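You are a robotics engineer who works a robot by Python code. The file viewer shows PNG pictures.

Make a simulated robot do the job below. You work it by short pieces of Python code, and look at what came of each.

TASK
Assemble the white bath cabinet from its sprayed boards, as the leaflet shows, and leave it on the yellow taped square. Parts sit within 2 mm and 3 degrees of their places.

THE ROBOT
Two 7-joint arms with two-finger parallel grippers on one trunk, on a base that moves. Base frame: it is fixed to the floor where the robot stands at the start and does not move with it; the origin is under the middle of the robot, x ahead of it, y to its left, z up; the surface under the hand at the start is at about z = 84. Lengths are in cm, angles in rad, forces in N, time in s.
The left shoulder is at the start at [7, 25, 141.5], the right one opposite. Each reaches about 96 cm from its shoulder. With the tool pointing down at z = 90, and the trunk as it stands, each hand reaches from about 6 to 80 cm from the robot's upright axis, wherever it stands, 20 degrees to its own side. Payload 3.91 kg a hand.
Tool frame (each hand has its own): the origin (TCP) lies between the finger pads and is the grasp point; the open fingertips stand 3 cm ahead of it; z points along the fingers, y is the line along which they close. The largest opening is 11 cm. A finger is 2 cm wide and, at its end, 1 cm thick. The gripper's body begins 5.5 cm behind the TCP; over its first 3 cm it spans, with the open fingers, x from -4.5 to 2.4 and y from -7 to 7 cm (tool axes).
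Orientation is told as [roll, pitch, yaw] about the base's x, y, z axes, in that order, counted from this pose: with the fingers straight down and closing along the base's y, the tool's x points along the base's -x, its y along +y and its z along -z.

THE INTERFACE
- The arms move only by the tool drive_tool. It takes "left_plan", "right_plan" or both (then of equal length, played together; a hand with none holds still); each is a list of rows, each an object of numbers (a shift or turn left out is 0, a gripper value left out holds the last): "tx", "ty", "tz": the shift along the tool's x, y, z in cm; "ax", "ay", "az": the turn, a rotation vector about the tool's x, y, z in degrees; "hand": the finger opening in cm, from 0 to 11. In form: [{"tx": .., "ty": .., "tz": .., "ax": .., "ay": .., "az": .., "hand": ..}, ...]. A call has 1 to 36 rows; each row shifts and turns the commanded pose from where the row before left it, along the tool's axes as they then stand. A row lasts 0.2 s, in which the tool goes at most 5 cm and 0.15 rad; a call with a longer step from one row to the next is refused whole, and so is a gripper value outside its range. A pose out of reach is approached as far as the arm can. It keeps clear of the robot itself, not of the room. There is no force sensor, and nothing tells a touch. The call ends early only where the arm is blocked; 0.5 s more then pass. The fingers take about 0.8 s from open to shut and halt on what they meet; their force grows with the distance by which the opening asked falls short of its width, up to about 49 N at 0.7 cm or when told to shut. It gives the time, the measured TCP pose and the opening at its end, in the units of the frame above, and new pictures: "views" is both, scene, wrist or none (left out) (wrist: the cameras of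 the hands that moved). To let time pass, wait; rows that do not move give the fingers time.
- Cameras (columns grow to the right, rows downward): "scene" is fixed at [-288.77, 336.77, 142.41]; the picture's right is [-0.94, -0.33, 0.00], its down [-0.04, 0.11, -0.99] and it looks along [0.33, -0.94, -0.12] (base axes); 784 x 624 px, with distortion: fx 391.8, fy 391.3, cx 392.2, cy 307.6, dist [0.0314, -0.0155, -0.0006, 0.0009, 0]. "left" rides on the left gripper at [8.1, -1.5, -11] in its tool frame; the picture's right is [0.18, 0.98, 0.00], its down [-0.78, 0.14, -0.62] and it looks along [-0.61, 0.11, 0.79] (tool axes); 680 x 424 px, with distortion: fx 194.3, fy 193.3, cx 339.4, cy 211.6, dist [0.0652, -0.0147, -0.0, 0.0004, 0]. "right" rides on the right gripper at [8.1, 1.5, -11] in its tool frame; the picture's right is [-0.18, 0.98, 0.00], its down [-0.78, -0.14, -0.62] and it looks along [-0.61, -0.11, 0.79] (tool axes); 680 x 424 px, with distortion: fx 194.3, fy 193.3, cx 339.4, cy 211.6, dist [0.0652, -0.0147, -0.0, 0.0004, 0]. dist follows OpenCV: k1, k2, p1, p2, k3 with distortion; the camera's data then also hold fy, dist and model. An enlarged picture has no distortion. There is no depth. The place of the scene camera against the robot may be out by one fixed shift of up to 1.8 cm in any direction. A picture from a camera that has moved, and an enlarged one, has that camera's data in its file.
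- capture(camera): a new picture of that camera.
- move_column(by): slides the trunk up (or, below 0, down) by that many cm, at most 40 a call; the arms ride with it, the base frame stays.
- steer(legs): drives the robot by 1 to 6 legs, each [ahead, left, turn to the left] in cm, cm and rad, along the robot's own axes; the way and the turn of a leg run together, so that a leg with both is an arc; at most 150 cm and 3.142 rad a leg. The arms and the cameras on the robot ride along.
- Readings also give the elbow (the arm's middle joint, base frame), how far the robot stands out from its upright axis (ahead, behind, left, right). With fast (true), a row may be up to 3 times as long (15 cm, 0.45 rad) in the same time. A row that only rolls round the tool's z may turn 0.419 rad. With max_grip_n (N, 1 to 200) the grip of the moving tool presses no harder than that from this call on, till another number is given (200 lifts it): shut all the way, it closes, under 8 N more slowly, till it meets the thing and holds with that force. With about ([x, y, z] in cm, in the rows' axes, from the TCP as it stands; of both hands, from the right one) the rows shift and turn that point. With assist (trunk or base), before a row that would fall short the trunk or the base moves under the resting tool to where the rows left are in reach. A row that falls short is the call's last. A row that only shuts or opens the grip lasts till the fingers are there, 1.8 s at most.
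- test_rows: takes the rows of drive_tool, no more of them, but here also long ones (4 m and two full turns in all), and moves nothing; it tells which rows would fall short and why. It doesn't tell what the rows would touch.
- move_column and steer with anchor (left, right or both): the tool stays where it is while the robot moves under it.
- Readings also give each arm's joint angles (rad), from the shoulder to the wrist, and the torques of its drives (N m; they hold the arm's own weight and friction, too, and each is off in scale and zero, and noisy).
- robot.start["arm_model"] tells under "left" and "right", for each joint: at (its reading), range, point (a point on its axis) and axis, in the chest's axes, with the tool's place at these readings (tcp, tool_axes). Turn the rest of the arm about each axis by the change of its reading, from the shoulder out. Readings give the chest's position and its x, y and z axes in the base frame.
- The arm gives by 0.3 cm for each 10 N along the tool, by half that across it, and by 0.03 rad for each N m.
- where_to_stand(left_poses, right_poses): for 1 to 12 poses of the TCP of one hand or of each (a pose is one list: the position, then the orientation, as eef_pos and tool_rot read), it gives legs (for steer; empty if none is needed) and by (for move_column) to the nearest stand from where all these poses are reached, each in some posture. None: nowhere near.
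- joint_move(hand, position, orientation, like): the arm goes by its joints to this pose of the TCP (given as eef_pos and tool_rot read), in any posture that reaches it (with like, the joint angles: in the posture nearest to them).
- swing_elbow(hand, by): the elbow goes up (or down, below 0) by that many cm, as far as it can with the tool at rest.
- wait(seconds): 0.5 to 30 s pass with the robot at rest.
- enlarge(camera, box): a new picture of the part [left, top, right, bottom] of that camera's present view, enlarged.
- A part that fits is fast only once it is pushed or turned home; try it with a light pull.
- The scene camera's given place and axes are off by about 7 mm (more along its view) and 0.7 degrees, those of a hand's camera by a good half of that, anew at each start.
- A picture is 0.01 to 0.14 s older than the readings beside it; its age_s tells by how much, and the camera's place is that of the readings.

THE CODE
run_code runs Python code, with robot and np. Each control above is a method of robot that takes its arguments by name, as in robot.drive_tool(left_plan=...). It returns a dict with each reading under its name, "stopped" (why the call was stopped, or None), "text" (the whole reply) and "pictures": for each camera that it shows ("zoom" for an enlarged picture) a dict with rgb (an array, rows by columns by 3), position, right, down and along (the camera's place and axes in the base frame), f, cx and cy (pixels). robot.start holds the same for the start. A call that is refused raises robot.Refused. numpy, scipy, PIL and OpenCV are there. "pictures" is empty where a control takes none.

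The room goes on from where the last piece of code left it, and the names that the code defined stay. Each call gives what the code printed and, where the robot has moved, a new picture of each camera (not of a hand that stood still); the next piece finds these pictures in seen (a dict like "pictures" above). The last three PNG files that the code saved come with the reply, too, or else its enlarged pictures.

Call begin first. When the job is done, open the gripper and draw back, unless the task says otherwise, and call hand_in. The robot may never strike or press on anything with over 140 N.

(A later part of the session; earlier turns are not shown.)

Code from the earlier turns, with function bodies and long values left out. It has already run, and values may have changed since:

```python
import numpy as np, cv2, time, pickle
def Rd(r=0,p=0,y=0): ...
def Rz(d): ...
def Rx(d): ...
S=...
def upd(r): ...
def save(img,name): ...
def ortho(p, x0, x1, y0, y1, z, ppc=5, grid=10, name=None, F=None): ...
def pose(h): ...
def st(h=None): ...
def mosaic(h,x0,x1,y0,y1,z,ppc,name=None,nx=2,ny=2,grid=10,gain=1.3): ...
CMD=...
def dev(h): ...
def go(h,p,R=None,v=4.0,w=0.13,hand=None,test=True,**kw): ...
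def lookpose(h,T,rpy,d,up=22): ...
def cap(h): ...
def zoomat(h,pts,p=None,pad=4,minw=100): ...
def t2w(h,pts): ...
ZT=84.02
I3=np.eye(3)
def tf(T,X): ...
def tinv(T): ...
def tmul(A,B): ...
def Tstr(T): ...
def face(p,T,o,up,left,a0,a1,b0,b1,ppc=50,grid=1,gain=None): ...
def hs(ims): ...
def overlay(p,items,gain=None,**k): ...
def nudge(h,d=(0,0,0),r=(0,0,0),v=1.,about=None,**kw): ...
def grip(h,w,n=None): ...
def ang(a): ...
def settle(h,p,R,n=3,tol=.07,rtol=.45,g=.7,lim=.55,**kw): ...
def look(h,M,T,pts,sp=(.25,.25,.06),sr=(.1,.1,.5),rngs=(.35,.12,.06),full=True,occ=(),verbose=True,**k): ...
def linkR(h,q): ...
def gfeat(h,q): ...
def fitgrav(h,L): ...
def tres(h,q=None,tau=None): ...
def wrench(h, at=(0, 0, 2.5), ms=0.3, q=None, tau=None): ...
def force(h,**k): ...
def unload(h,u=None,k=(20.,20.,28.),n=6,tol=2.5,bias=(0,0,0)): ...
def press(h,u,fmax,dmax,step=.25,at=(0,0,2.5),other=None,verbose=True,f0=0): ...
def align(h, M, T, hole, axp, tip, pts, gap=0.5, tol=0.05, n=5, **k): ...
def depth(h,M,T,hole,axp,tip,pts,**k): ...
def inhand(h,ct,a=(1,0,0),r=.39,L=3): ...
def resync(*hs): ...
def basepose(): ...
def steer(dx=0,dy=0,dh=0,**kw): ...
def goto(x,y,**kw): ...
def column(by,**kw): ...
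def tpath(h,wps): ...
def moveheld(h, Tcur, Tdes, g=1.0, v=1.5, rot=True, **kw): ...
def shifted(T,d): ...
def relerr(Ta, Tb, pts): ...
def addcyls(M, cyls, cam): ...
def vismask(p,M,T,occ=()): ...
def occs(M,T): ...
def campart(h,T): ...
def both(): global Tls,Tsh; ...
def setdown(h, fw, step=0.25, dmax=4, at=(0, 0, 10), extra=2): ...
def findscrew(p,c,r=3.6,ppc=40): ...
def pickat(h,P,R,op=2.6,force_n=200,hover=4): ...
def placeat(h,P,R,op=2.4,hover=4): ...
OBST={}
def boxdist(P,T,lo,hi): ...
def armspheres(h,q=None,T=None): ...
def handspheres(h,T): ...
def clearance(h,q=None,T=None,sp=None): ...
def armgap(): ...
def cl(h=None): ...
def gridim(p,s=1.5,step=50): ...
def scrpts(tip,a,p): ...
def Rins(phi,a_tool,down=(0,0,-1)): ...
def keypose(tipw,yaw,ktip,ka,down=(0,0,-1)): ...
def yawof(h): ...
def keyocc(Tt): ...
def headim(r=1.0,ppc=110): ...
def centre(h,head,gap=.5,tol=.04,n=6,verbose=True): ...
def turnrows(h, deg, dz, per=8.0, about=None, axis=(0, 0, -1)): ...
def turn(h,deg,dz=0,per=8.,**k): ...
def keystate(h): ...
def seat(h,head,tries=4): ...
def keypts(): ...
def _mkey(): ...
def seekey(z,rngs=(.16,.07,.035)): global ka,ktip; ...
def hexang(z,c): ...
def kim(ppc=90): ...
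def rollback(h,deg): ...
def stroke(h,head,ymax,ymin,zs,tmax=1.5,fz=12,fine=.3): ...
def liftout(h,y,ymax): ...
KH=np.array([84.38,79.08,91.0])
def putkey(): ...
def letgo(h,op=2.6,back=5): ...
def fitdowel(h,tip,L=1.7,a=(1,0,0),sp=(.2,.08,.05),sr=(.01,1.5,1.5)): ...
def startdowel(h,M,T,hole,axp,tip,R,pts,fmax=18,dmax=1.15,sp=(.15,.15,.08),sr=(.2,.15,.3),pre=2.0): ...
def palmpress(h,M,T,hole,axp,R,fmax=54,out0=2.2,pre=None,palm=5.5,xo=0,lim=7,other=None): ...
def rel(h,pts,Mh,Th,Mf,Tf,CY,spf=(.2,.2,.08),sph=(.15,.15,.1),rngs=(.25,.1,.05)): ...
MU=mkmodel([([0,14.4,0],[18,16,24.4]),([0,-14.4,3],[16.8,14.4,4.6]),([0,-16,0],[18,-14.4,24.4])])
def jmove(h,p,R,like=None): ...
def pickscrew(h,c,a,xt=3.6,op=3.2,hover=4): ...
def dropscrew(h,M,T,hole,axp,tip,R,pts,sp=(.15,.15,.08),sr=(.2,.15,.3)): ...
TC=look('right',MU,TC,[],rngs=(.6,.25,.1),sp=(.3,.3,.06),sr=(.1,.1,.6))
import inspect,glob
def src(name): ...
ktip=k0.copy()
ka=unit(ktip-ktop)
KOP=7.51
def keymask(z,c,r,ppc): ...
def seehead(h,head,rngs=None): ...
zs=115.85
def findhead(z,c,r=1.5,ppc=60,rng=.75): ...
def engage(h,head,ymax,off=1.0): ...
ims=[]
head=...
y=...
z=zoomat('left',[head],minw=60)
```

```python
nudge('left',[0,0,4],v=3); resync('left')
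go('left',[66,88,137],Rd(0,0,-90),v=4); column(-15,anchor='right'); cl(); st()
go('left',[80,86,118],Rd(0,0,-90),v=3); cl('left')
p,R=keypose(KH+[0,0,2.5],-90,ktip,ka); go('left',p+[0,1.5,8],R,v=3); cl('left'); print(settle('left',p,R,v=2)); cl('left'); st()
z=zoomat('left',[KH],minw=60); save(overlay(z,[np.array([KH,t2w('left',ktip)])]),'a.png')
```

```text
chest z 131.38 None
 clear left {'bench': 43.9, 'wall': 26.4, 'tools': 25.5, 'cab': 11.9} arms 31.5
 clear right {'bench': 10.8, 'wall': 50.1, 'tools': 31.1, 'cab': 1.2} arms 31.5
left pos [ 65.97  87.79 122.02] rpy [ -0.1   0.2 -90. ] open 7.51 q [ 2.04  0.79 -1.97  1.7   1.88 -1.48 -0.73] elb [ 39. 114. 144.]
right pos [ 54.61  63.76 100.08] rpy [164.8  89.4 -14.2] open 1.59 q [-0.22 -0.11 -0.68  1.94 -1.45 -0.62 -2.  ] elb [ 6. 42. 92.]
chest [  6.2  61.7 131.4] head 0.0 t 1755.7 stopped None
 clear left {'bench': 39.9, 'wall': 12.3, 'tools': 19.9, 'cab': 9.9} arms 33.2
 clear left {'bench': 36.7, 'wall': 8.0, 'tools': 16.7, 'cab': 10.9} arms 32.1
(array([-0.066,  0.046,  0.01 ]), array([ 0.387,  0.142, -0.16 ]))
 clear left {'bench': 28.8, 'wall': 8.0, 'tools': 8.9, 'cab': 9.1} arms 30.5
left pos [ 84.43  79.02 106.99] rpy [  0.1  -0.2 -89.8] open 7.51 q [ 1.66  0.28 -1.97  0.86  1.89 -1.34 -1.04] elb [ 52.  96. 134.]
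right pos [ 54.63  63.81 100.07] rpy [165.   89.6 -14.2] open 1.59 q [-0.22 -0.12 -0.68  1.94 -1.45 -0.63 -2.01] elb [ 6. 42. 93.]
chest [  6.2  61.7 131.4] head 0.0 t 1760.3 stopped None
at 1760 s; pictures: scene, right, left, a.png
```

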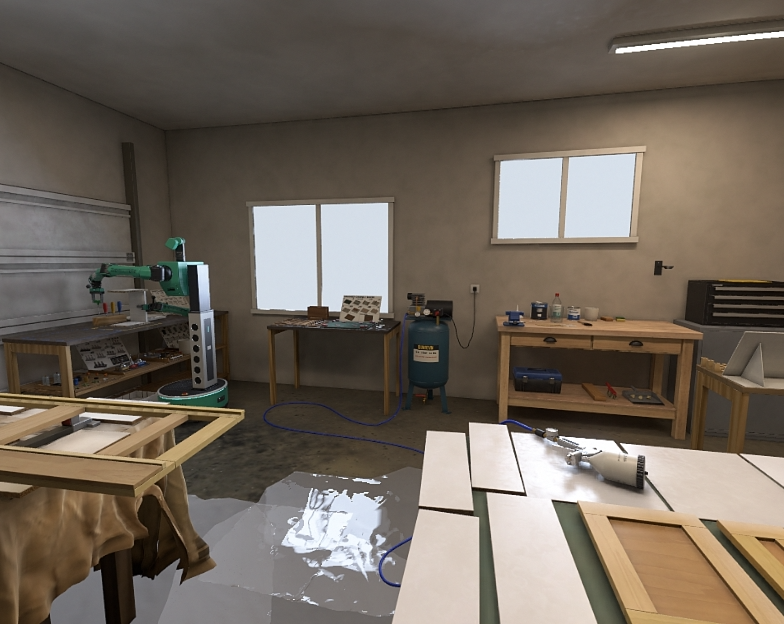

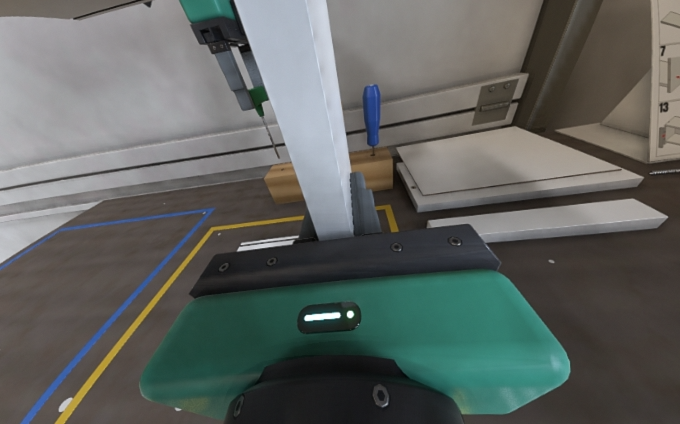

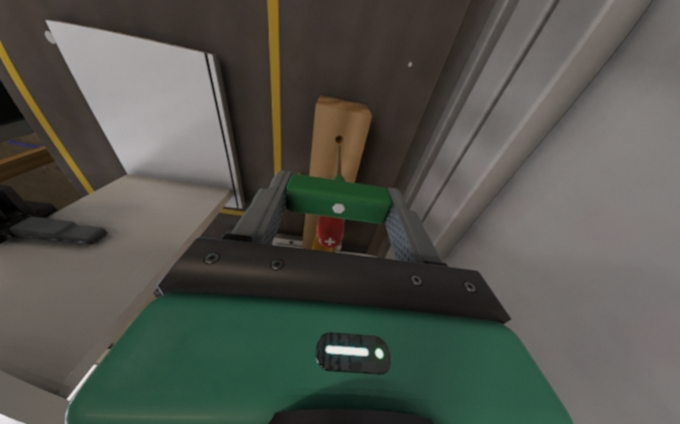

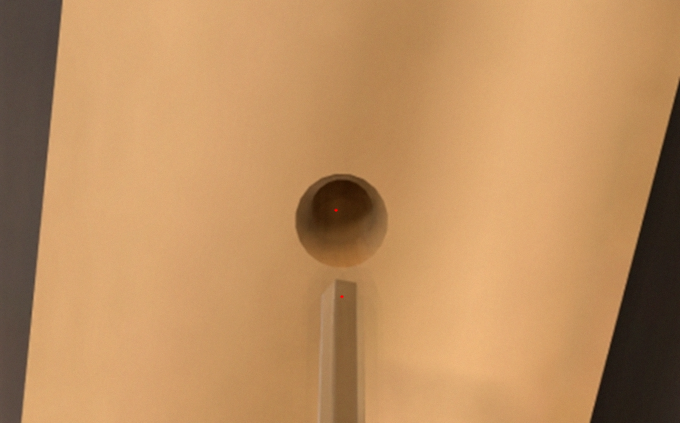

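```python
r=upd(robot.swing_elbow(hand='left',by=3)); resync('left'); print(settle('left',p,R,v=1)); cl('left')
putkey(); cl('left'); st()
z=zoomat('left',[[84.57,79.03,97.6]],minw=200); save(overlay(z,[np.array([[84.57,79.03,97.6]])]),'a.png')
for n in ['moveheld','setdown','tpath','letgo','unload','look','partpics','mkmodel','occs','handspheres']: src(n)
```

```text
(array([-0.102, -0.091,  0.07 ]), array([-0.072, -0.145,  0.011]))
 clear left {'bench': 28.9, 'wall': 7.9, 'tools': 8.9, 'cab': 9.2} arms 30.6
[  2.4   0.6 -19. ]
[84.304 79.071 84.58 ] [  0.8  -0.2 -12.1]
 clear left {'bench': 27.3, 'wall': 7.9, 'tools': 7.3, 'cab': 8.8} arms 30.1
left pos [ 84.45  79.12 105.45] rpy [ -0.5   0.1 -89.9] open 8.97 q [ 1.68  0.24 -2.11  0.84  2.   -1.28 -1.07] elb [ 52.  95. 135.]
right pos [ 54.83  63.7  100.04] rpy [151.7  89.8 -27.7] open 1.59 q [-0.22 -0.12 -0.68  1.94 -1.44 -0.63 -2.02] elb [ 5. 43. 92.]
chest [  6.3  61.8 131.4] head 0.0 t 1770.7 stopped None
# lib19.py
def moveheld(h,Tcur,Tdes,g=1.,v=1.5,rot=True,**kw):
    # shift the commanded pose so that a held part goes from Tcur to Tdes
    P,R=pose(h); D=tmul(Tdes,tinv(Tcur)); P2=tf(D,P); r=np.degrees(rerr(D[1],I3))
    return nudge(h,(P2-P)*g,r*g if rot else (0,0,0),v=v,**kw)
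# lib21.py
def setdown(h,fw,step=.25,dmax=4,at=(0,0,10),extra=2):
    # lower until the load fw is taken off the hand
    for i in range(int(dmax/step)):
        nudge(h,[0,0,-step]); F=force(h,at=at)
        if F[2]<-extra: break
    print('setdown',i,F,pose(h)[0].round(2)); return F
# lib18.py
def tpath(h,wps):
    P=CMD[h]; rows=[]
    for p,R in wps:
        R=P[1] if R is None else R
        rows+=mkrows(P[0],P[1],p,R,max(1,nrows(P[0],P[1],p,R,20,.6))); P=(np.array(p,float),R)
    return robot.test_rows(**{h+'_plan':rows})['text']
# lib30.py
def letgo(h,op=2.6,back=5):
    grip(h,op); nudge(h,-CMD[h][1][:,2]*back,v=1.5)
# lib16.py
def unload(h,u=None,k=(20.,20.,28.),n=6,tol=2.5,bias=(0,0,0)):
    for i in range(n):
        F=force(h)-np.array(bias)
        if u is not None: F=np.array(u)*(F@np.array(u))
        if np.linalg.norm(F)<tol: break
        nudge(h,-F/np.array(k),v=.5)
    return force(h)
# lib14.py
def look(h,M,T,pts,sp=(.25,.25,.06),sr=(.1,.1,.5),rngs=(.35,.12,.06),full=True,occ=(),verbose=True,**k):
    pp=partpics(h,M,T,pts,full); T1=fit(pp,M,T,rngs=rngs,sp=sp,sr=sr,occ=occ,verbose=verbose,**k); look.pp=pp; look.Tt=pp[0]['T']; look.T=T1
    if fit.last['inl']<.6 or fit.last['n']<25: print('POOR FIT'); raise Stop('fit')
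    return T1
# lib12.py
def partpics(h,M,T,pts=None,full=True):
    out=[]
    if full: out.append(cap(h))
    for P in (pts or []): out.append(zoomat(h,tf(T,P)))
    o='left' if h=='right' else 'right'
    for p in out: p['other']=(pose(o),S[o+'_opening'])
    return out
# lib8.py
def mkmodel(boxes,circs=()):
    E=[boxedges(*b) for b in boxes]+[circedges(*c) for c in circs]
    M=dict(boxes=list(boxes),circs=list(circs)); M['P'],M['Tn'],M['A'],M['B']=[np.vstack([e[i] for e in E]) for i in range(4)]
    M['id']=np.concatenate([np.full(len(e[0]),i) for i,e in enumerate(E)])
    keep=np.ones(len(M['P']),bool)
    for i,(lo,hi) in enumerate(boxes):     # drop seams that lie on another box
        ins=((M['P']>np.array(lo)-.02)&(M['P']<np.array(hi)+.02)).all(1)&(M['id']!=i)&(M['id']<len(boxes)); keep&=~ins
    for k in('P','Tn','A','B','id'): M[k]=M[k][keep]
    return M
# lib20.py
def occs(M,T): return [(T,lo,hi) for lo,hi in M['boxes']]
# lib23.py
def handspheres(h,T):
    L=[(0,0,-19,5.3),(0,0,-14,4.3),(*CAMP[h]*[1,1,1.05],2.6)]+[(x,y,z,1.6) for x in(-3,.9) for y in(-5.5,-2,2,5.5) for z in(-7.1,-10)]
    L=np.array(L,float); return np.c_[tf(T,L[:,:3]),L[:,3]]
at 1771 s; pictures: scene, right, left, a.png
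```

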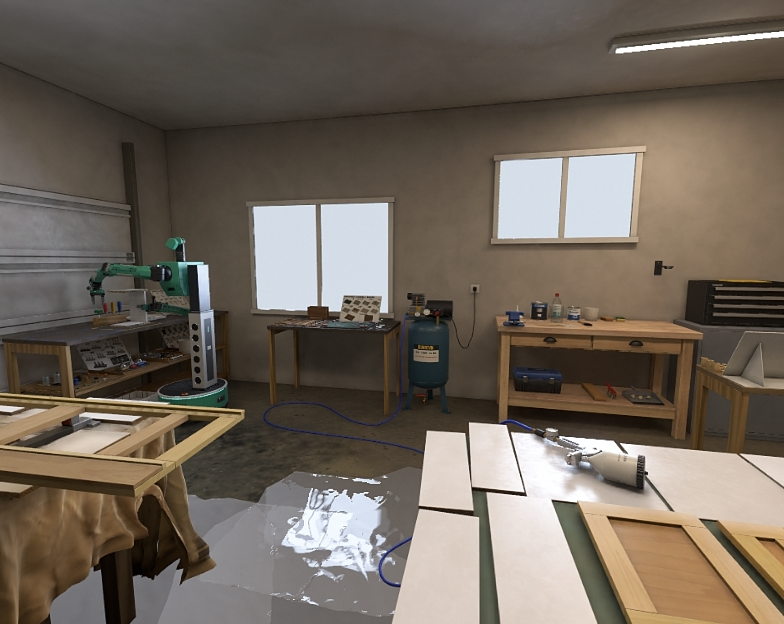

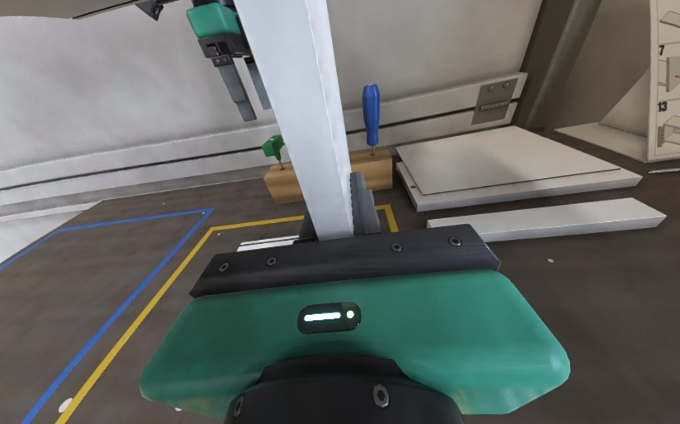

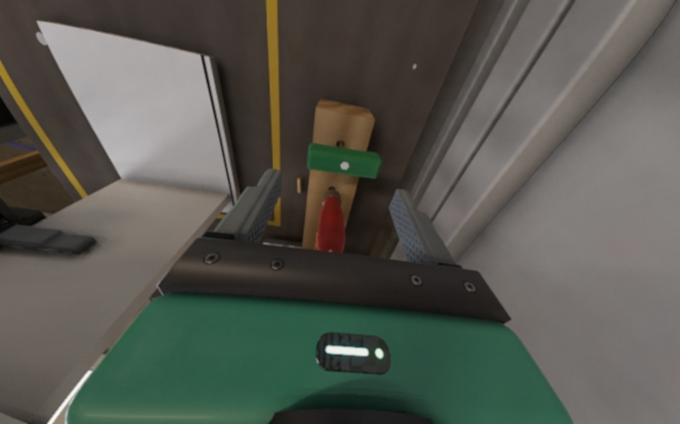

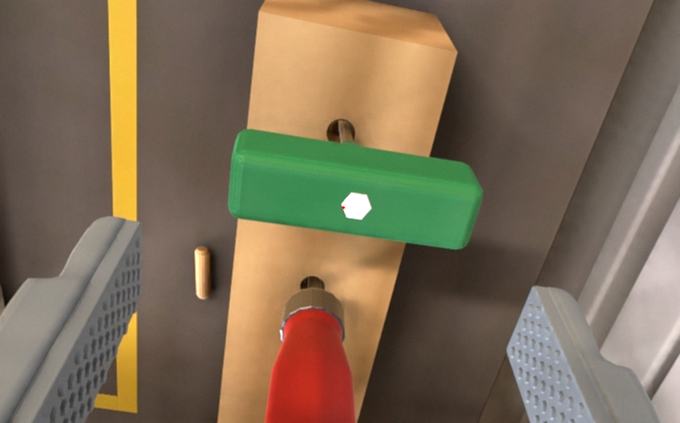

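```python
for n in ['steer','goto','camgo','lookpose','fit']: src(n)
go('left',[80,88,118],Rd(0,0,-90),v=4); go('left',[62,105,125],Rd(0,0,-90),v=4); cl('left'); st()
TC=look('left',MU,TC,[],sp=(.4,.4,.06),sr=(.1,.1,1),rngs=(.6,.25,.1)); print(Tstr(TC))
save(overlay(look.pp[0],[tf(TC,MU['P'][::3])]),'a.png')
```

```text
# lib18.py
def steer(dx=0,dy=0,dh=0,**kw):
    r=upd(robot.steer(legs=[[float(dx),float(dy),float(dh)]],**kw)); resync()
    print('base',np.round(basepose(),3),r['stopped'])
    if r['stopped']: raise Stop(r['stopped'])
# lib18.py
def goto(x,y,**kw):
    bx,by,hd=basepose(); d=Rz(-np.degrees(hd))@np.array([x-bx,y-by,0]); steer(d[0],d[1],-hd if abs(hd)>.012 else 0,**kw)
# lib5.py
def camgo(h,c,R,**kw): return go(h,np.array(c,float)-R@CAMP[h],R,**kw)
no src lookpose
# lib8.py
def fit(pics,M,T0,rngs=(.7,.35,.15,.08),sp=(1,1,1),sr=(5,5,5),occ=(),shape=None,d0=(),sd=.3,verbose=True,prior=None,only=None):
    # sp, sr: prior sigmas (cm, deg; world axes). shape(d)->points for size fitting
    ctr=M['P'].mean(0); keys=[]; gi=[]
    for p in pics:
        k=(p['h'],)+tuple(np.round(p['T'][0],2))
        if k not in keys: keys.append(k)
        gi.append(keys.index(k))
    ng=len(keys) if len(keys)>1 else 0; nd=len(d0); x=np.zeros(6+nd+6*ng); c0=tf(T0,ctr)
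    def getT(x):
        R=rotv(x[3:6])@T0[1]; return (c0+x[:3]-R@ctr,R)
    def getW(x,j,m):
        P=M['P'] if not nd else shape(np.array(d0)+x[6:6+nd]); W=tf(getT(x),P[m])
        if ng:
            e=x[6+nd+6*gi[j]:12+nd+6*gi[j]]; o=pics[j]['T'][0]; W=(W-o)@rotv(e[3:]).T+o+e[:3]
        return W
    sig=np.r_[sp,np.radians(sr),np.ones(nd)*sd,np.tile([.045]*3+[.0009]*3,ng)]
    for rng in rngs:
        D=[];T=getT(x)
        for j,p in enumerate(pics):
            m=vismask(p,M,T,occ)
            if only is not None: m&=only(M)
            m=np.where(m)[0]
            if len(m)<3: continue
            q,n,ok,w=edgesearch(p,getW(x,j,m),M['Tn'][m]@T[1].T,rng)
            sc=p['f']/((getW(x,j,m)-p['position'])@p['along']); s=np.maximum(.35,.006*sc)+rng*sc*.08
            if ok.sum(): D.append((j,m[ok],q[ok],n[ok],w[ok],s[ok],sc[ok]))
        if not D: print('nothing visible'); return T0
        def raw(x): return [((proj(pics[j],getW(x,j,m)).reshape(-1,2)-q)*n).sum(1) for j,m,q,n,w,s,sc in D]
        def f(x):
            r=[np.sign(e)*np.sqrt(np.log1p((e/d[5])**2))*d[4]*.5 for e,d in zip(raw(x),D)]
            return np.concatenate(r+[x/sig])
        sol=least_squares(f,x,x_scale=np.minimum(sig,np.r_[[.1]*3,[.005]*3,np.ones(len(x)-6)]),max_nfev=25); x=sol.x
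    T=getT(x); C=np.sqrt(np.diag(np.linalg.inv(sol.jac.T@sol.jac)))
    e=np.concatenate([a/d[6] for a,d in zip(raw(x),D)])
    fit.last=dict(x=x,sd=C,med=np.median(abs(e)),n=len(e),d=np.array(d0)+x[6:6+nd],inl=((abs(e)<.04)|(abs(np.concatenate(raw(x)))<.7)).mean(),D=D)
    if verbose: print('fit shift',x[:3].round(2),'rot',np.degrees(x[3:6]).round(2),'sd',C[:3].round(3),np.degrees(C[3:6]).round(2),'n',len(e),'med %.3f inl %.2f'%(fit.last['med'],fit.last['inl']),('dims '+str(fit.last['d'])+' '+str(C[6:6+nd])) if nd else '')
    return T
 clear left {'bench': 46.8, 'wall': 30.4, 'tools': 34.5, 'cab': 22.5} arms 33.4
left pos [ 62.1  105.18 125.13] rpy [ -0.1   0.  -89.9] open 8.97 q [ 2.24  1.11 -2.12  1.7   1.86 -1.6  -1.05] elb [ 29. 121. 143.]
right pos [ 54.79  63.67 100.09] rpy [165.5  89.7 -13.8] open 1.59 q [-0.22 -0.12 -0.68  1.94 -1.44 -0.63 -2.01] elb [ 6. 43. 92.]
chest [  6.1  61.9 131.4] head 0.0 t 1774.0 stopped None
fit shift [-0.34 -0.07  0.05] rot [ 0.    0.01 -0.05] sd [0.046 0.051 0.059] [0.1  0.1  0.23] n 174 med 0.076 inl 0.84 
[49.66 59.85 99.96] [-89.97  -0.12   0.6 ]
at 1774 s; pictures: scene, right, left, a.png
```

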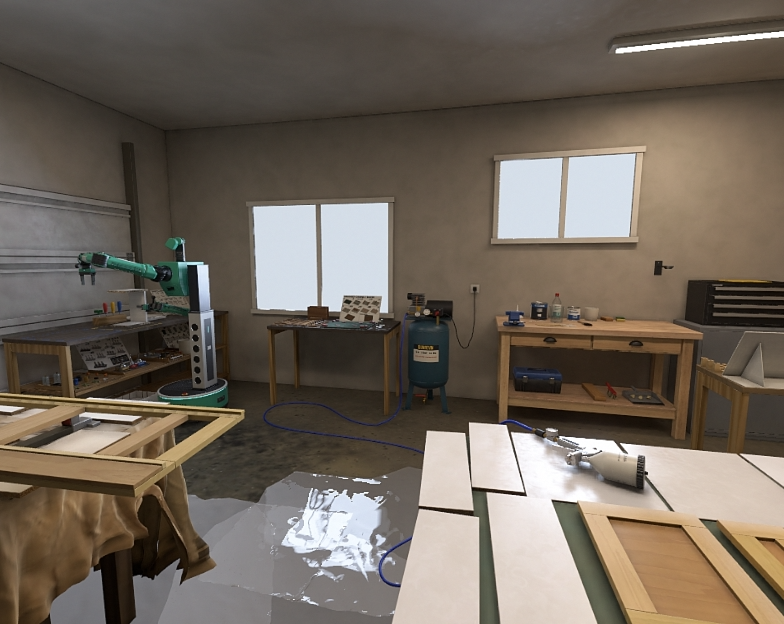

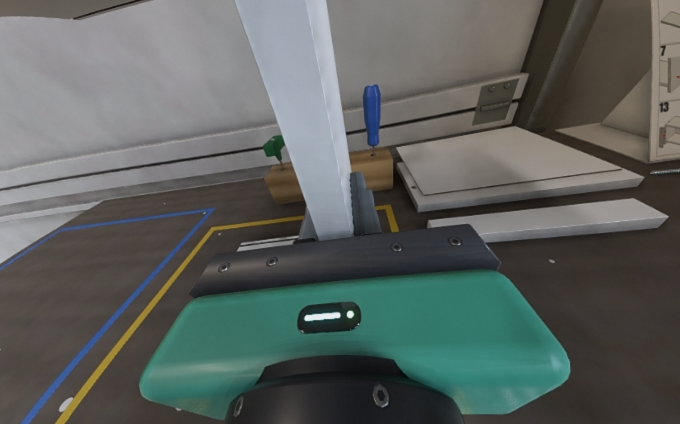

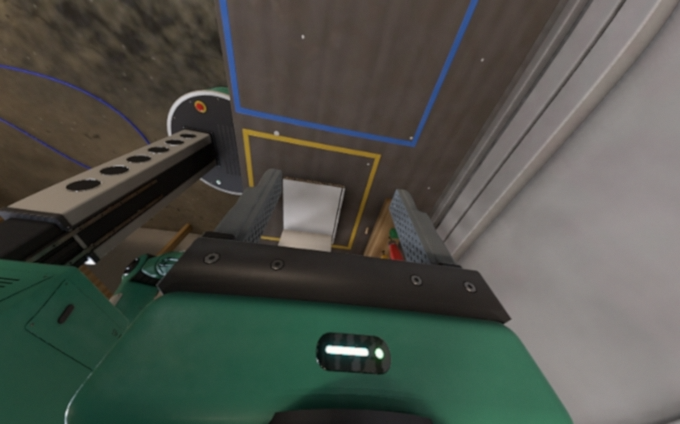

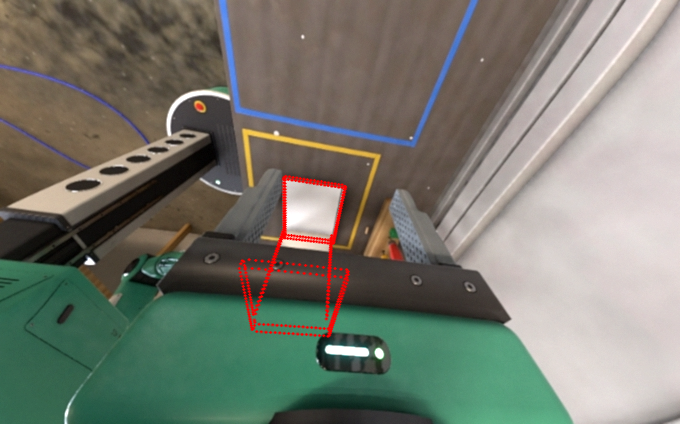

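```python
go('left',[62,112,125],Rd(0,0,90-180),v=4)
goto(-10,78,anchor='right'); st(); print(force('right'))
TC=(np.array([49.7,59.88,100.02]),Rz(.6)@Rx(-90)); G=tmul(tinv(TC),pose('right')); print(Tstr(G))
def tipT(th,xf,yh):
    # cabinet tipped th deg from lying (0) to upright (90); hand y = yh; lowest edge on the table
    R=Rx(-90+th); z=ZT-min((R@np.array([0,16,zz]))[2] for zz in(0,24.4)); y=yh-(R@G[0])[1]
    return (np.array([xf,y,z]),R)
XF=37.2
wp=[tmul(tipT(0,XF,63.7),G)]+[tmul(tipT(t,XF,63.7),G) for t in range(15,91,15)]
print(tpath('right',wp)); print([w[0].round(1) for w in wp])
```

```text
base [-10.159  77.734   0.002] None
left pos [ 46.57 128.25 125.02] rpy [ -0.3   0.1 -89.8] open 8.97 q [ 2.25  1.18 -2.13  1.6   1.81 -1.65 -1.21] elb [ 11. 139. 141.]
right pos [54.49 63.5  99.94] rpy [158.3  89.8 -20.8] open 1.6 q [ 0.09  0.15 -0.42  1.83 -0.89 -0.52 -2.14] elb [ 3. 47. 92.]
chest [ -9.2  77.7 131.2] head 0.1 t 1780.5 stopped None
[-4.9 -0.8  1.5]
[4.83 0.08 3.57] [-89.65  -0.08 -90.2 ]
every row is in reach
[array([42. , 63.7, 99.9]), array([ 42. ,  63.7, 100.3]), array([42. , 63.7, 99.6]), array([42. , 63.7, 97.8]), array([42. , 63.7, 95.1]), array([42. , 63.7, 91.6]), array([42. , 63.7, 87.6])]
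at 1781 s; pictures: scene, right, left
```

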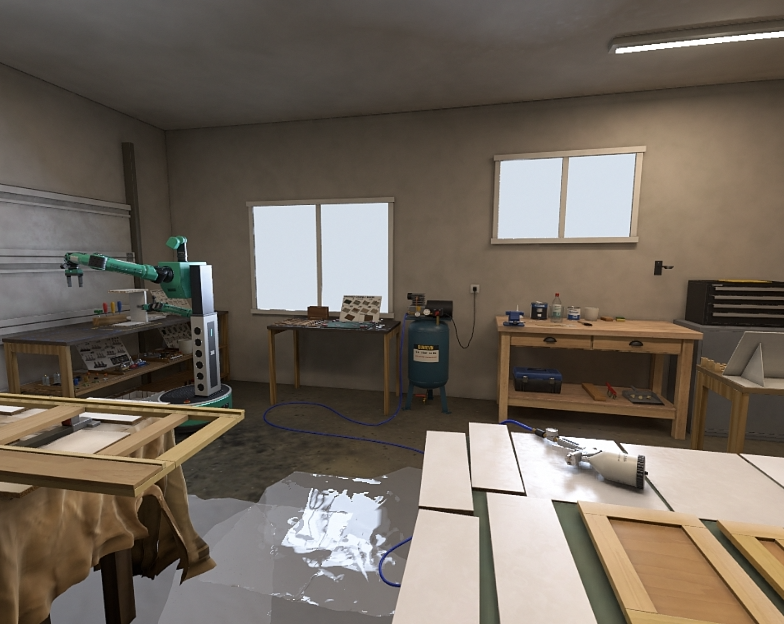

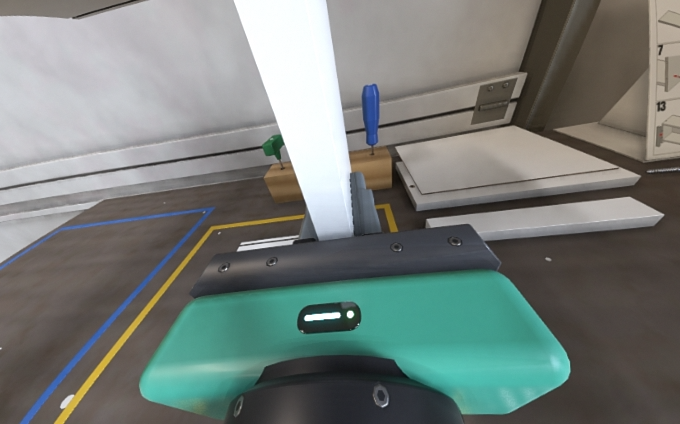

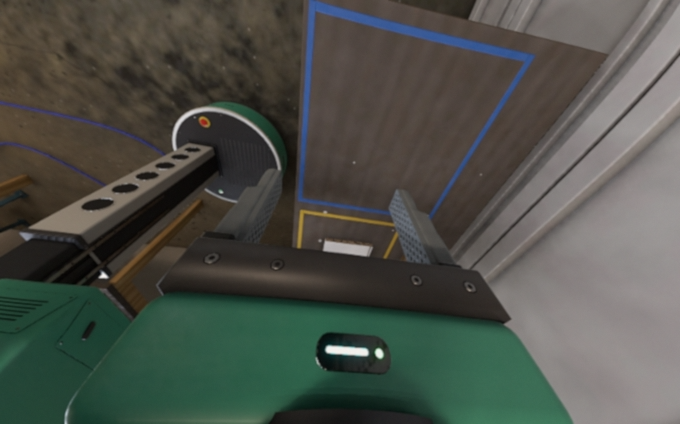

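```python
G=(np.array([5.1,-.05,3.8]),G[1]); XF=36.5
TC=tmul(pose('right'),tinv(G)); print(Tstr(TC))
nudge('right',[0,0,.1]); print(force('right'))
d=np.array([XF-TC[0][0],12,0])
for i in range(4):
    nudge('right',d/4,v=.8); print(force('right'),wrench('right')[1].round(2),S['right_opening'],dev('right')[0].round(2))
TC=tmul(pose('right'),tinv(G)); OBST['cab']=occs(MU,TC); print(Tstr(TC))
go('left',[46,122,118],Rd(-25,0,-90) if False else Rx(-35)@Rd(0,0,-90),v=4); cl()
p=cap('left'); save(overlay(p,[tf(TC,MU['P'][::3]),np.array([[37.4,y,ZT] for y in range(50,130,3)])]),'a.png')
```

```text
[49.43 59.64 99.89] [-90.    0.    0.6]
[-3.9 -2.4  1.1]
[-2.3  0.5  6.3] [-0.4   1.83 -0.15] 1.59 [-0.07  0.07  0.01]
[-1.1  0.2  6.3] [-0.13  1.3   0.28] 1.59 [0.01 0.08 0.03]
[-6.6 -0.2  3.1] [ 0.43 -2.08 -0.46] 1.59 [-0.01  0.    0.02]
[-7.   0.6 -0.7] [ 0.32 -2.52 -0.86] 1.59 [ 0.12 -0.11 -0.01]
[ 36.6   71.56 100.  ] [-89.94   0.24   0.31]
 clear left {'bench': 36.6, 'wall': 46.2, 'tools': 51.8, 'cab': 27.4} arms 36.8
 clear right {'bench': 11.9, 'wall': 63.1, 'tools': 44.1, 'cab': 1.0} arms 36.8
at 1790 s; pictures: scene, right, left, a.png
```

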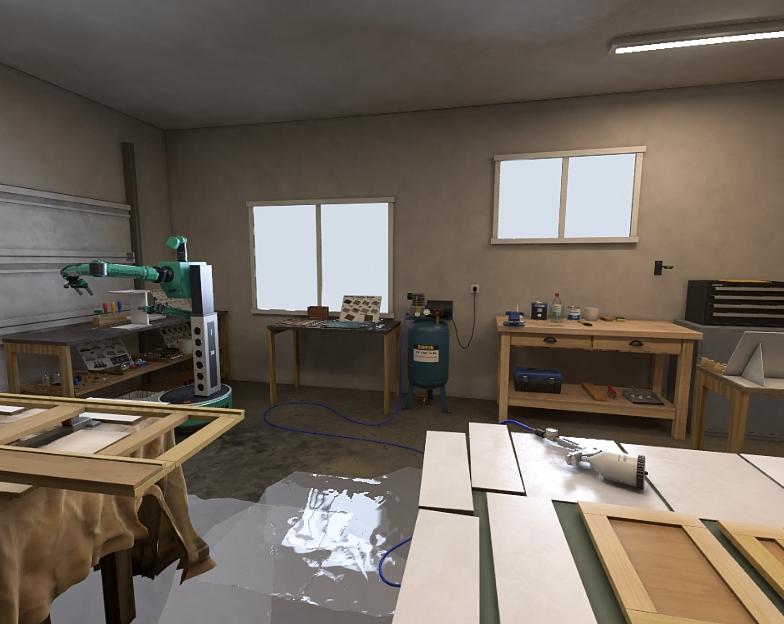

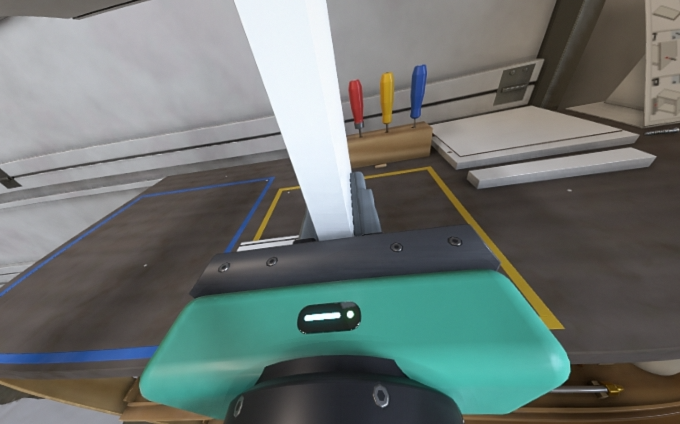

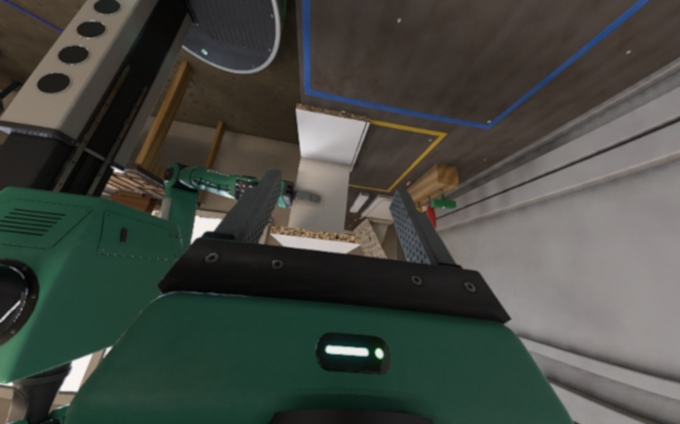

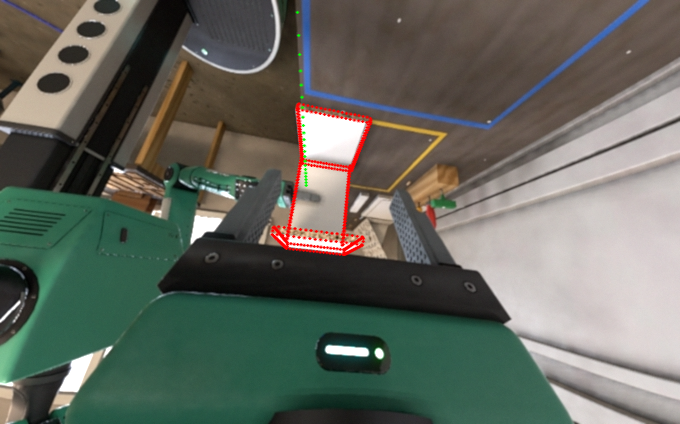

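```python
piv=np.array([45,TC[0][1]+.04,ZT]); P0=CMD['right']
def arc(P,piv,Q): return (piv+Q@(P[0]-piv),Q@P[1])
print(tpath('right',[arc(P0,piv,Rx(t)) for t in range(10,91,10)]))
for t in (3,7,12,18,26,35,45):
    P=arc(P0,piv,Rx(t)); go('right',P[0]+[0,0,.05],P[1],v=1,w=.035,test=False)
    F,M=wrench('right'); print(t,F.round(1),tres('right')[6].round(2),S['right_opening'],dev('right')[0].round(2),dev('right')[1].round(1))
    if np.linalg.norm(F)>25 or S['right_opening']>1.9: break
TC=tmul(pose('right'),tinv(G)); OBST['cab']=occs(MU,TC); print(Tstr(TC)); st()
p=cap('left'); save(overlay(p,[tf(TC,MU['P'][::3])]),'a.png')
```

```text
every row is in reach
3 [-2.1 -1.5  8.4] 0.74 1.59 [ 0.16  0.05 -0.13] [-1.5  0.  -0. ]
7 [-2.7 -2.2  9.4] 0.96 1.59 [ 0.04  0.17 -0.2 ] [-1.6  0.1 -0.2]
12 [-4.3 -0.6  8.2] 0.83 1.59 [ 0.17  0.02 -0.02] [-1.   0.3 -0.1]
18 [-3.  -2.4  8.5] 0.61 1.59 [ 0.01 -0.05 -0.13] [-1.   0.2 -0.2]
26 [-6.5 -0.6  3.5] 0.78 1.59 [-0.    0.06 -0.13] [-0.6  0.2 -0. ]
35 [-4.4 -1.4  8.6] 0.23 1.59 [-0.13 -0.01 -0.09] [-0.3  0.4  0.1]
45 [-5.3 -1.1  8.1] 0.16 1.59 [ 0.08  0.   -0.07] [-0.1  0.5 -0.1]
[36.55 60.34 95.38] [-45.13   0.1    0.37]
left pos [ 46.12 121.87 118.14] rpy [  0.2 -34.8 -90.1] open 8.97 q [ 2.01  1.28 -2.06  1.58  2.29 -1.36 -1.39] elb [  9. 140. 136.]
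right pos [41.64 63.03 98.09] rpy [-90.4  45.2  90.2] open 1.59 q [-0.31 -0.   -0.29  2.07 -1.03 -0.31 -1.44] elb [-13.  54.  93.]
chest [ -9.2  77.5 131.3] head 0.1 t 1797.0 stopped None
at 1797 s; pictures: scene, right, a.png
```

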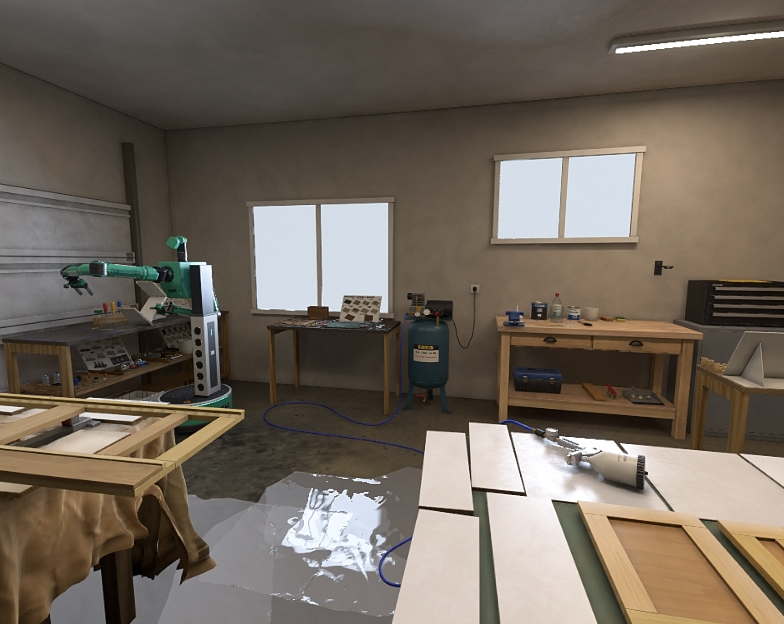

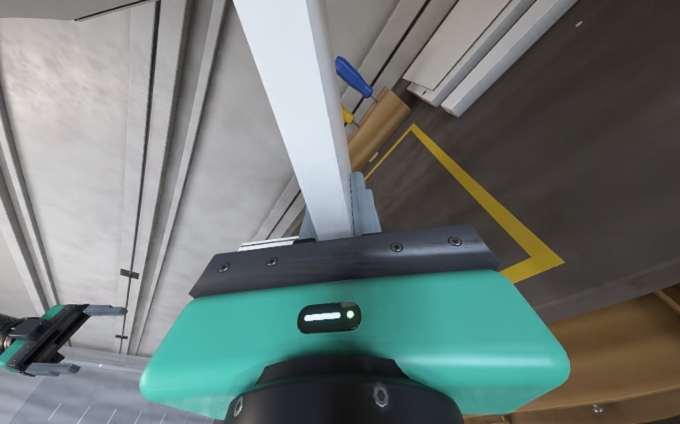

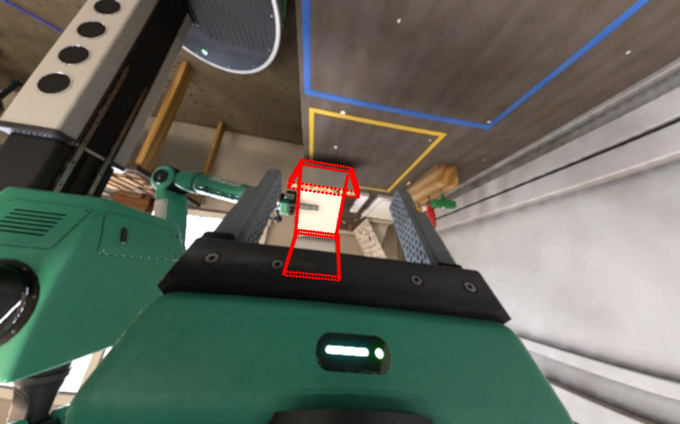

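```python
for t in (54,62,70,77,83,87,90):
    P=arc(P0,piv,Rx(t)); go('right',P[0]+[0,(t-45)*.1,.05+.5*(t>80)],P[1],v=1,w=.035,test=False)
    F,M=wrench('right'); print(t,F.round(1),tres('right')[6].round(2),S['right_opening'],dev('right')[0].round(2),dev('right')[1].round(1),np.round(S['right_joint angles'],2))
    if np.linalg.norm(F)>25 or S['right_opening']>1.9: break
TC=tmul(pose('right'),tinv(G)); OBST['cab']=occs(MU,TC); print(Tstr(TC)); st()
p=cap('left'); save(overlay(p,[tf(TC,MU['P'][::3])]),'a.png')
```

```text
54 [-5.4 -0.6 11.3] 0.09 1.59 [ 0.11  0.21 -0.16] [-0.1  0.7 -0.3] [-0.34 -0.06 -0.22  2.04 -1.01 -0.22 -1.33]
62 [-6.2 -0.6 11.9] 0.02 1.59 [-0.04 -0.   -0.12] [-0.1  0.9 -0.1] [-0.36 -0.1  -0.16  2.01 -0.97 -0.13 -1.24]
70 [-5.8  0.1 12.7] -0.02 1.59 [-0.06  0.02 -0.09] [ 0.   0.8 -0.1] [-0.36 -0.15 -0.1   1.96 -1.03 -0.05 -1.06]
77 [-4.9  0.1 13.4] -0.2 1.59 [-0.09  0.17 -0.34] [ 0.2  0.9 -0.3] [-0.33  0.04 -0.24  1.92 -1.58 -0.25 -0.26]
83 [-6.9 -1.3 15.9] 0.13 1.59 [-0.08  0.1  -0.13] [-0.1  0.8 -0.3] [-0.32  0.08 -0.26  1.89 -1.66 -0.28 -0.05]
87 [-5.7 -0.8 14.9] 0.18 1.59 [-0.21  0.05  0.19] [-0.   0.5 -0.1] [-0.31  0.12 -0.3   1.86 -1.71 -0.34  0.11]
90 [-4.9 -0.8 15.8] 0.06 1.59 [-0.13  0.09 -0.04] [-0.2  0.2  0. ] [-0.3   0.15 -0.34  1.83 -1.74 -0.38  0.22]
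[36.36 60.2  84.59] [-0.21 -0.4   0.04]
left pos [ 46.14 121.87 118.13] rpy [  0.2 -34.8 -90.1] open 8.97 q [ 2.01  1.28 -2.06  1.58  2.29 -1.36 -1.39] elb [ 10. 140. 136.]
right pos [41.43 60.17 88.43] rpy [-90.8   0.3  89.8] open 1.59 q [-0.3   0.15 -0.34  1.83 -1.74 -0.38  0.22] elb [-12.  47.  93.]
chest [ -9.1  77.6 131.4] head 0.1 t 1806.7 stopped None
at 1807 s; pictures: scene, right, a.png
```

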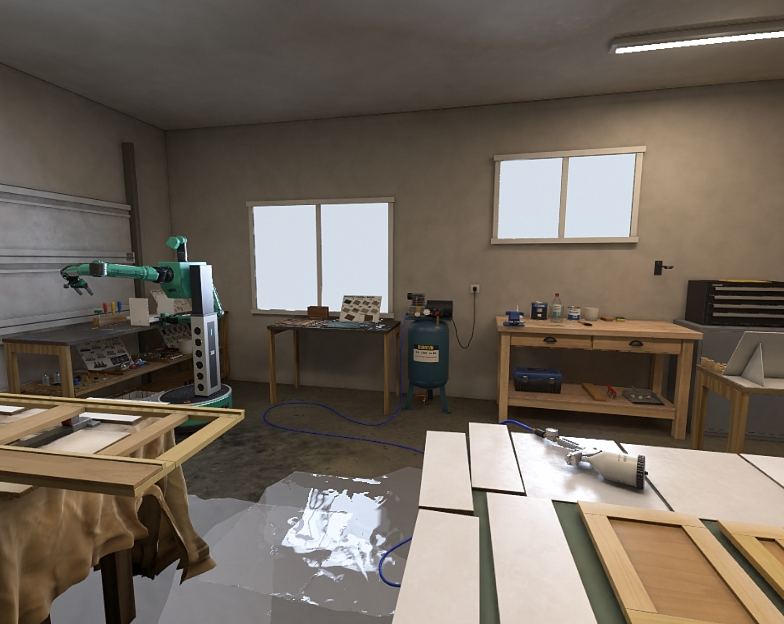

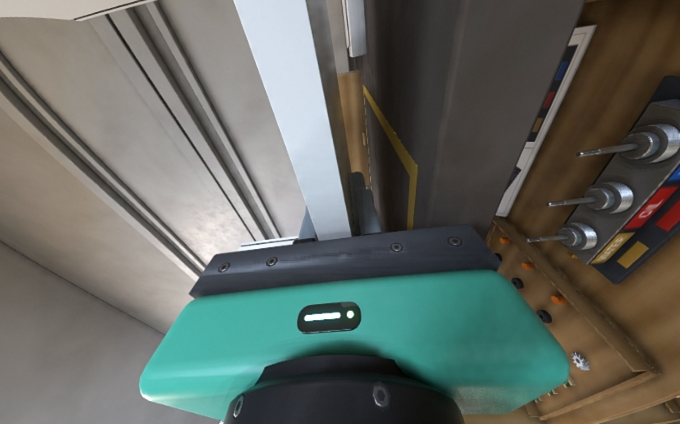

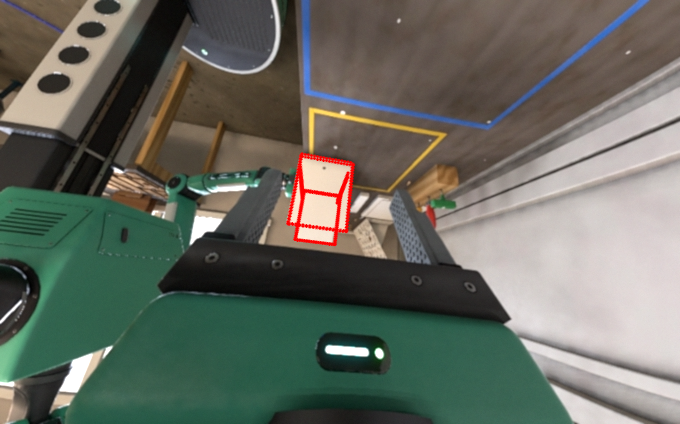

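```python
nudge('right',[0,0,.6]); nudge('right',[0,17,0],v=1.5); st()
TC=tmul(pose('right'),tinv(G)); print(Tstr(TC))
moveheld('right',TC,(np.array([36.6,77,ZT+.5]),I3)); TC=tmul(pose('right'),tinv(G)); print(Tstr(TC),force('right'))
for i in range(8):
    nudge('right',[0,0,-.15]); F=force('right'); print(F,pose('right')[0].round(2))
    if F[2]<3: break
grip('right',2.8); print(force('right')); nudge('right',[-10,0,0],v=1.5); st()
TC=look('left',MU,(np.array([36.6,77,ZT]),I3),[],sp=(.4,.4,.03),sr=(.05,.05,1),rngs=(.6,.25,.1)); print(Tstr(TC)); OBST['cab']=occs(MU,TC)
save(overlay(look.pp[0],[tf(TC,MU['P'][::3])]),'a.png')
```

```text
left pos [ 46.14 121.86 118.15] rpy [  0.2 -34.8 -90.1] open 8.97 q [ 2.01  1.28 -2.06  1.59  2.29 -1.36 -1.39] elb [ 10. 140. 136.]
right pos [41.69 77.11 89.11] rpy [-90.8  -0.1  89.8] open 1.59 q [-0.22 -0.14 -0.52  1.66 -1.91 -0.51  0.12] elb [-10.  59.  92.]
chest [ -9.1  77.7 131.3] head 0.1 t 1810.5 stopped None
[36.62 77.17 85.27] [ 0.14 -0.41  0.04]
[36.49 77.04 84.7 ] [0.08 0.11 0.04] [-4.6 -1.2 15. ]
[-4.2 -0.7 15.7] [41.74 76.92 88.17]
[-4.8 -0.9 15.5] [41.7  76.99 88.03]
[-5.  -1.4 16.8] [41.68 77.03 87.93]
[-1.7 -0.5 11.7] [41.55 77.08 87.79]
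[-7.8 -2.9  7.9] [41.59 77.05 87.81]
[-5.7 -2.2  0.5] [41.47 76.95 87.78]
[-2.  -1.2  1.4]
left pos [ 46.07 121.86 118.18] rpy [  0.3 -34.8 -90.1] open 8.97 q [ 2.01  1.28 -2.06  1.58  2.29 -1.36 -1.39] elb [  9. 140. 136.]
right pos [31.63 76.95 87.39] rpy [-90.2  -0.1  89.7] open 2.79 q [-0.39 -0.02 -0.65  1.75 -1.99 -0.66  0.2 ] elb [-16.  54.  94.]
chest [ -9.4  77.7 131.3] head 0.1 t 1820.5 stopped None
fit shift [-0.16  0.12  0.03] rot [ 0.02 -0.    0.17] sd [0.031 0.045 0.023] [0.04 0.05 0.12] n 445 med 0.079 inl 0.92 
[36.44 77.09 84.05] [ 0.02 -0.    0.17]
at 1820 s; pictures: scene, right, a.png
```

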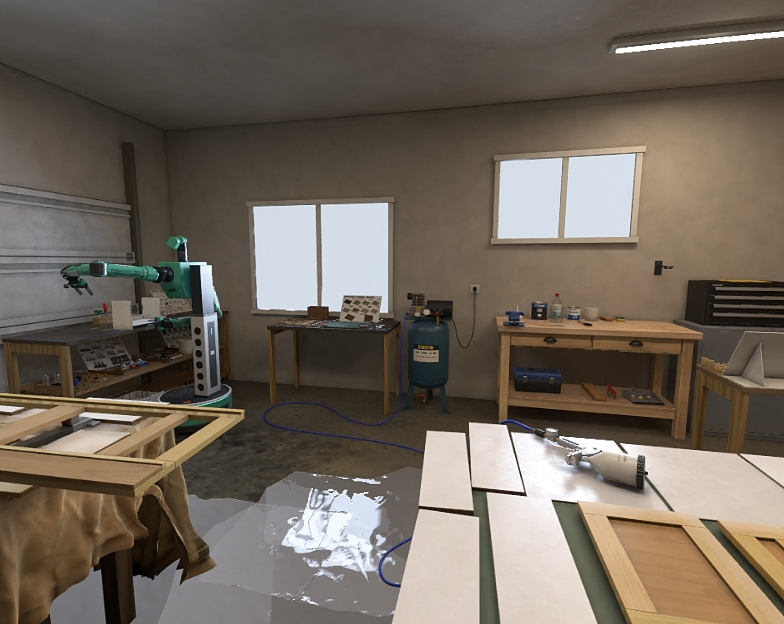

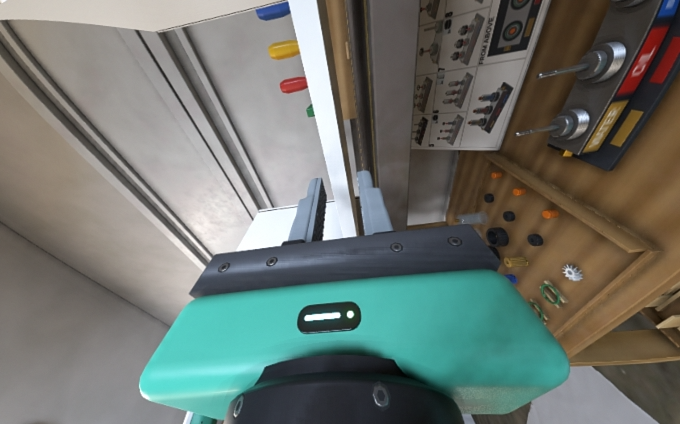

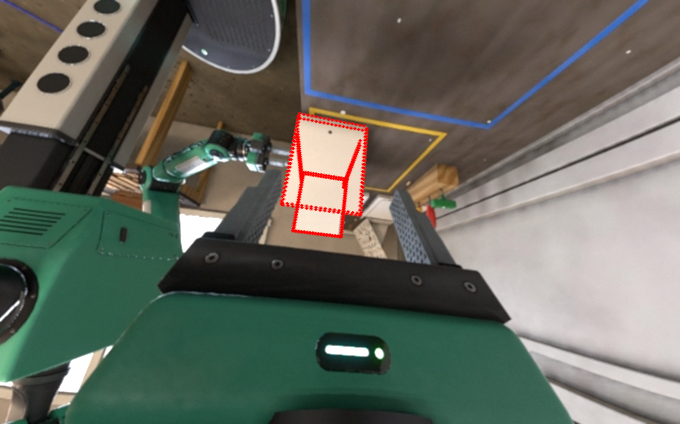

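```python
grip('right',0.3); Rr=CMD['right'][1]
go('right',[32.6,77.1,87.85],Rr,v=1); st()
for i in range(4):
    nudge('right',[1.75,0,0],v=.6); print(force('right'),pose('right')[0].round(2))
nudge('right',[-10,0,0],v=2); nudge('right',[-4,-10,14],v=3); st(); cl()
TC=look('left',MU,(np.array([42.6,77.1,ZT]),I3),[],sp=(.6,.4,.03),sr=(.05,.05,2),rngs=(1,.6,.25,.1)); print(Tstr(TC)); OBST['cab']=occs(MU,TC)
save(overlay(look.pp[0],[tf(TC,MU['P'][::3])]),'a.png'); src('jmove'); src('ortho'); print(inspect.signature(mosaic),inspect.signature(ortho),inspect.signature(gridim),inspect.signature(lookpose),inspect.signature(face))
```

```text
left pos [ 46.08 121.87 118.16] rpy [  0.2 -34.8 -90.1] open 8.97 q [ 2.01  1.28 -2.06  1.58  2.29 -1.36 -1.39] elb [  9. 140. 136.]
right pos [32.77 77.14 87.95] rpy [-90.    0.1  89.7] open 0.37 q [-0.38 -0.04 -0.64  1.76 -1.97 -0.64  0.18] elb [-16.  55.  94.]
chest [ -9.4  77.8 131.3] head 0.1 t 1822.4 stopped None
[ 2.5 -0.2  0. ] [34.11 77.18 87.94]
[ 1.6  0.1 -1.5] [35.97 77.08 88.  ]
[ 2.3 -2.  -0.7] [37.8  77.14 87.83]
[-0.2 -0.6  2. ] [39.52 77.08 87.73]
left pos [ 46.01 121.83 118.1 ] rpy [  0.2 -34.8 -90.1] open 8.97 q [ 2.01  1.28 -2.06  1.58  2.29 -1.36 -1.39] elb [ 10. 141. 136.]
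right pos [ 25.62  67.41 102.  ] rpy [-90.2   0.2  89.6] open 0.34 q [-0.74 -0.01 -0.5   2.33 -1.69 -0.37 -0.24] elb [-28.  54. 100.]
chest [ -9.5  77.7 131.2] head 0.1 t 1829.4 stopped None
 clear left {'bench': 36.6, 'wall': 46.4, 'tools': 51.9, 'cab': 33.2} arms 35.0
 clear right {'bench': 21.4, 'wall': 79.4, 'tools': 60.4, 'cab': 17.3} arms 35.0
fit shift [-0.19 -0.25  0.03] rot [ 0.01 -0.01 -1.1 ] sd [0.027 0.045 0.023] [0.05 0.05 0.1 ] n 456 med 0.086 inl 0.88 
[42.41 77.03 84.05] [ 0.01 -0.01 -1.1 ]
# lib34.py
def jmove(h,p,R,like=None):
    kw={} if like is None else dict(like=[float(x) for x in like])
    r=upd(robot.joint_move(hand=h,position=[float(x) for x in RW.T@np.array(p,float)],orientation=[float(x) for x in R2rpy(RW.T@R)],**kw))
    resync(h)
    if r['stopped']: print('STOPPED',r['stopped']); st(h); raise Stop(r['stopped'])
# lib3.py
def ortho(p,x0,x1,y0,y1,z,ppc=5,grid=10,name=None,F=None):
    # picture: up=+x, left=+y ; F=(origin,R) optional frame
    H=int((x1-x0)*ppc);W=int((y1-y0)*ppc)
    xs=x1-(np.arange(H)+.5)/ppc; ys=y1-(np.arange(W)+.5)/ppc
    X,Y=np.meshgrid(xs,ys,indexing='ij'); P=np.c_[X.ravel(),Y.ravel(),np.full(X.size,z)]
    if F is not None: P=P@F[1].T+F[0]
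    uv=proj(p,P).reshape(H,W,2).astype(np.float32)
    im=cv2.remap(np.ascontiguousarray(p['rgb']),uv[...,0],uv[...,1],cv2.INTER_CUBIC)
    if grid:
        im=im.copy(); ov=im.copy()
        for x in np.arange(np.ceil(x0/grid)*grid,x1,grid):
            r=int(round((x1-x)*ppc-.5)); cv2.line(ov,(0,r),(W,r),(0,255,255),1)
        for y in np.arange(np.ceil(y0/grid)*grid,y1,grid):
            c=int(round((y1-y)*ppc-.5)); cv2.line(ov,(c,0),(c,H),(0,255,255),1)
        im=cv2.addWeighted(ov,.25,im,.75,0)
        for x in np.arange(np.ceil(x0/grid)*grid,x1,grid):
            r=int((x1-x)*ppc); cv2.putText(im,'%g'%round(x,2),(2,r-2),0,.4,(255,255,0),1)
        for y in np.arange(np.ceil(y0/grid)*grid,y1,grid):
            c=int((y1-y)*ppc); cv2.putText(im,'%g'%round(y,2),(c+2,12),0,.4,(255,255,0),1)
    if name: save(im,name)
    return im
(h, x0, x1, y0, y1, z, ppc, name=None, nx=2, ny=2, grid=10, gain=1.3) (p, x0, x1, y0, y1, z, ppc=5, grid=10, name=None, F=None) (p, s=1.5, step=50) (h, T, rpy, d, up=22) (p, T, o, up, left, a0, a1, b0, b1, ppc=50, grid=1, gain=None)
at 1829 s; pictures: scene, right, a.png
```

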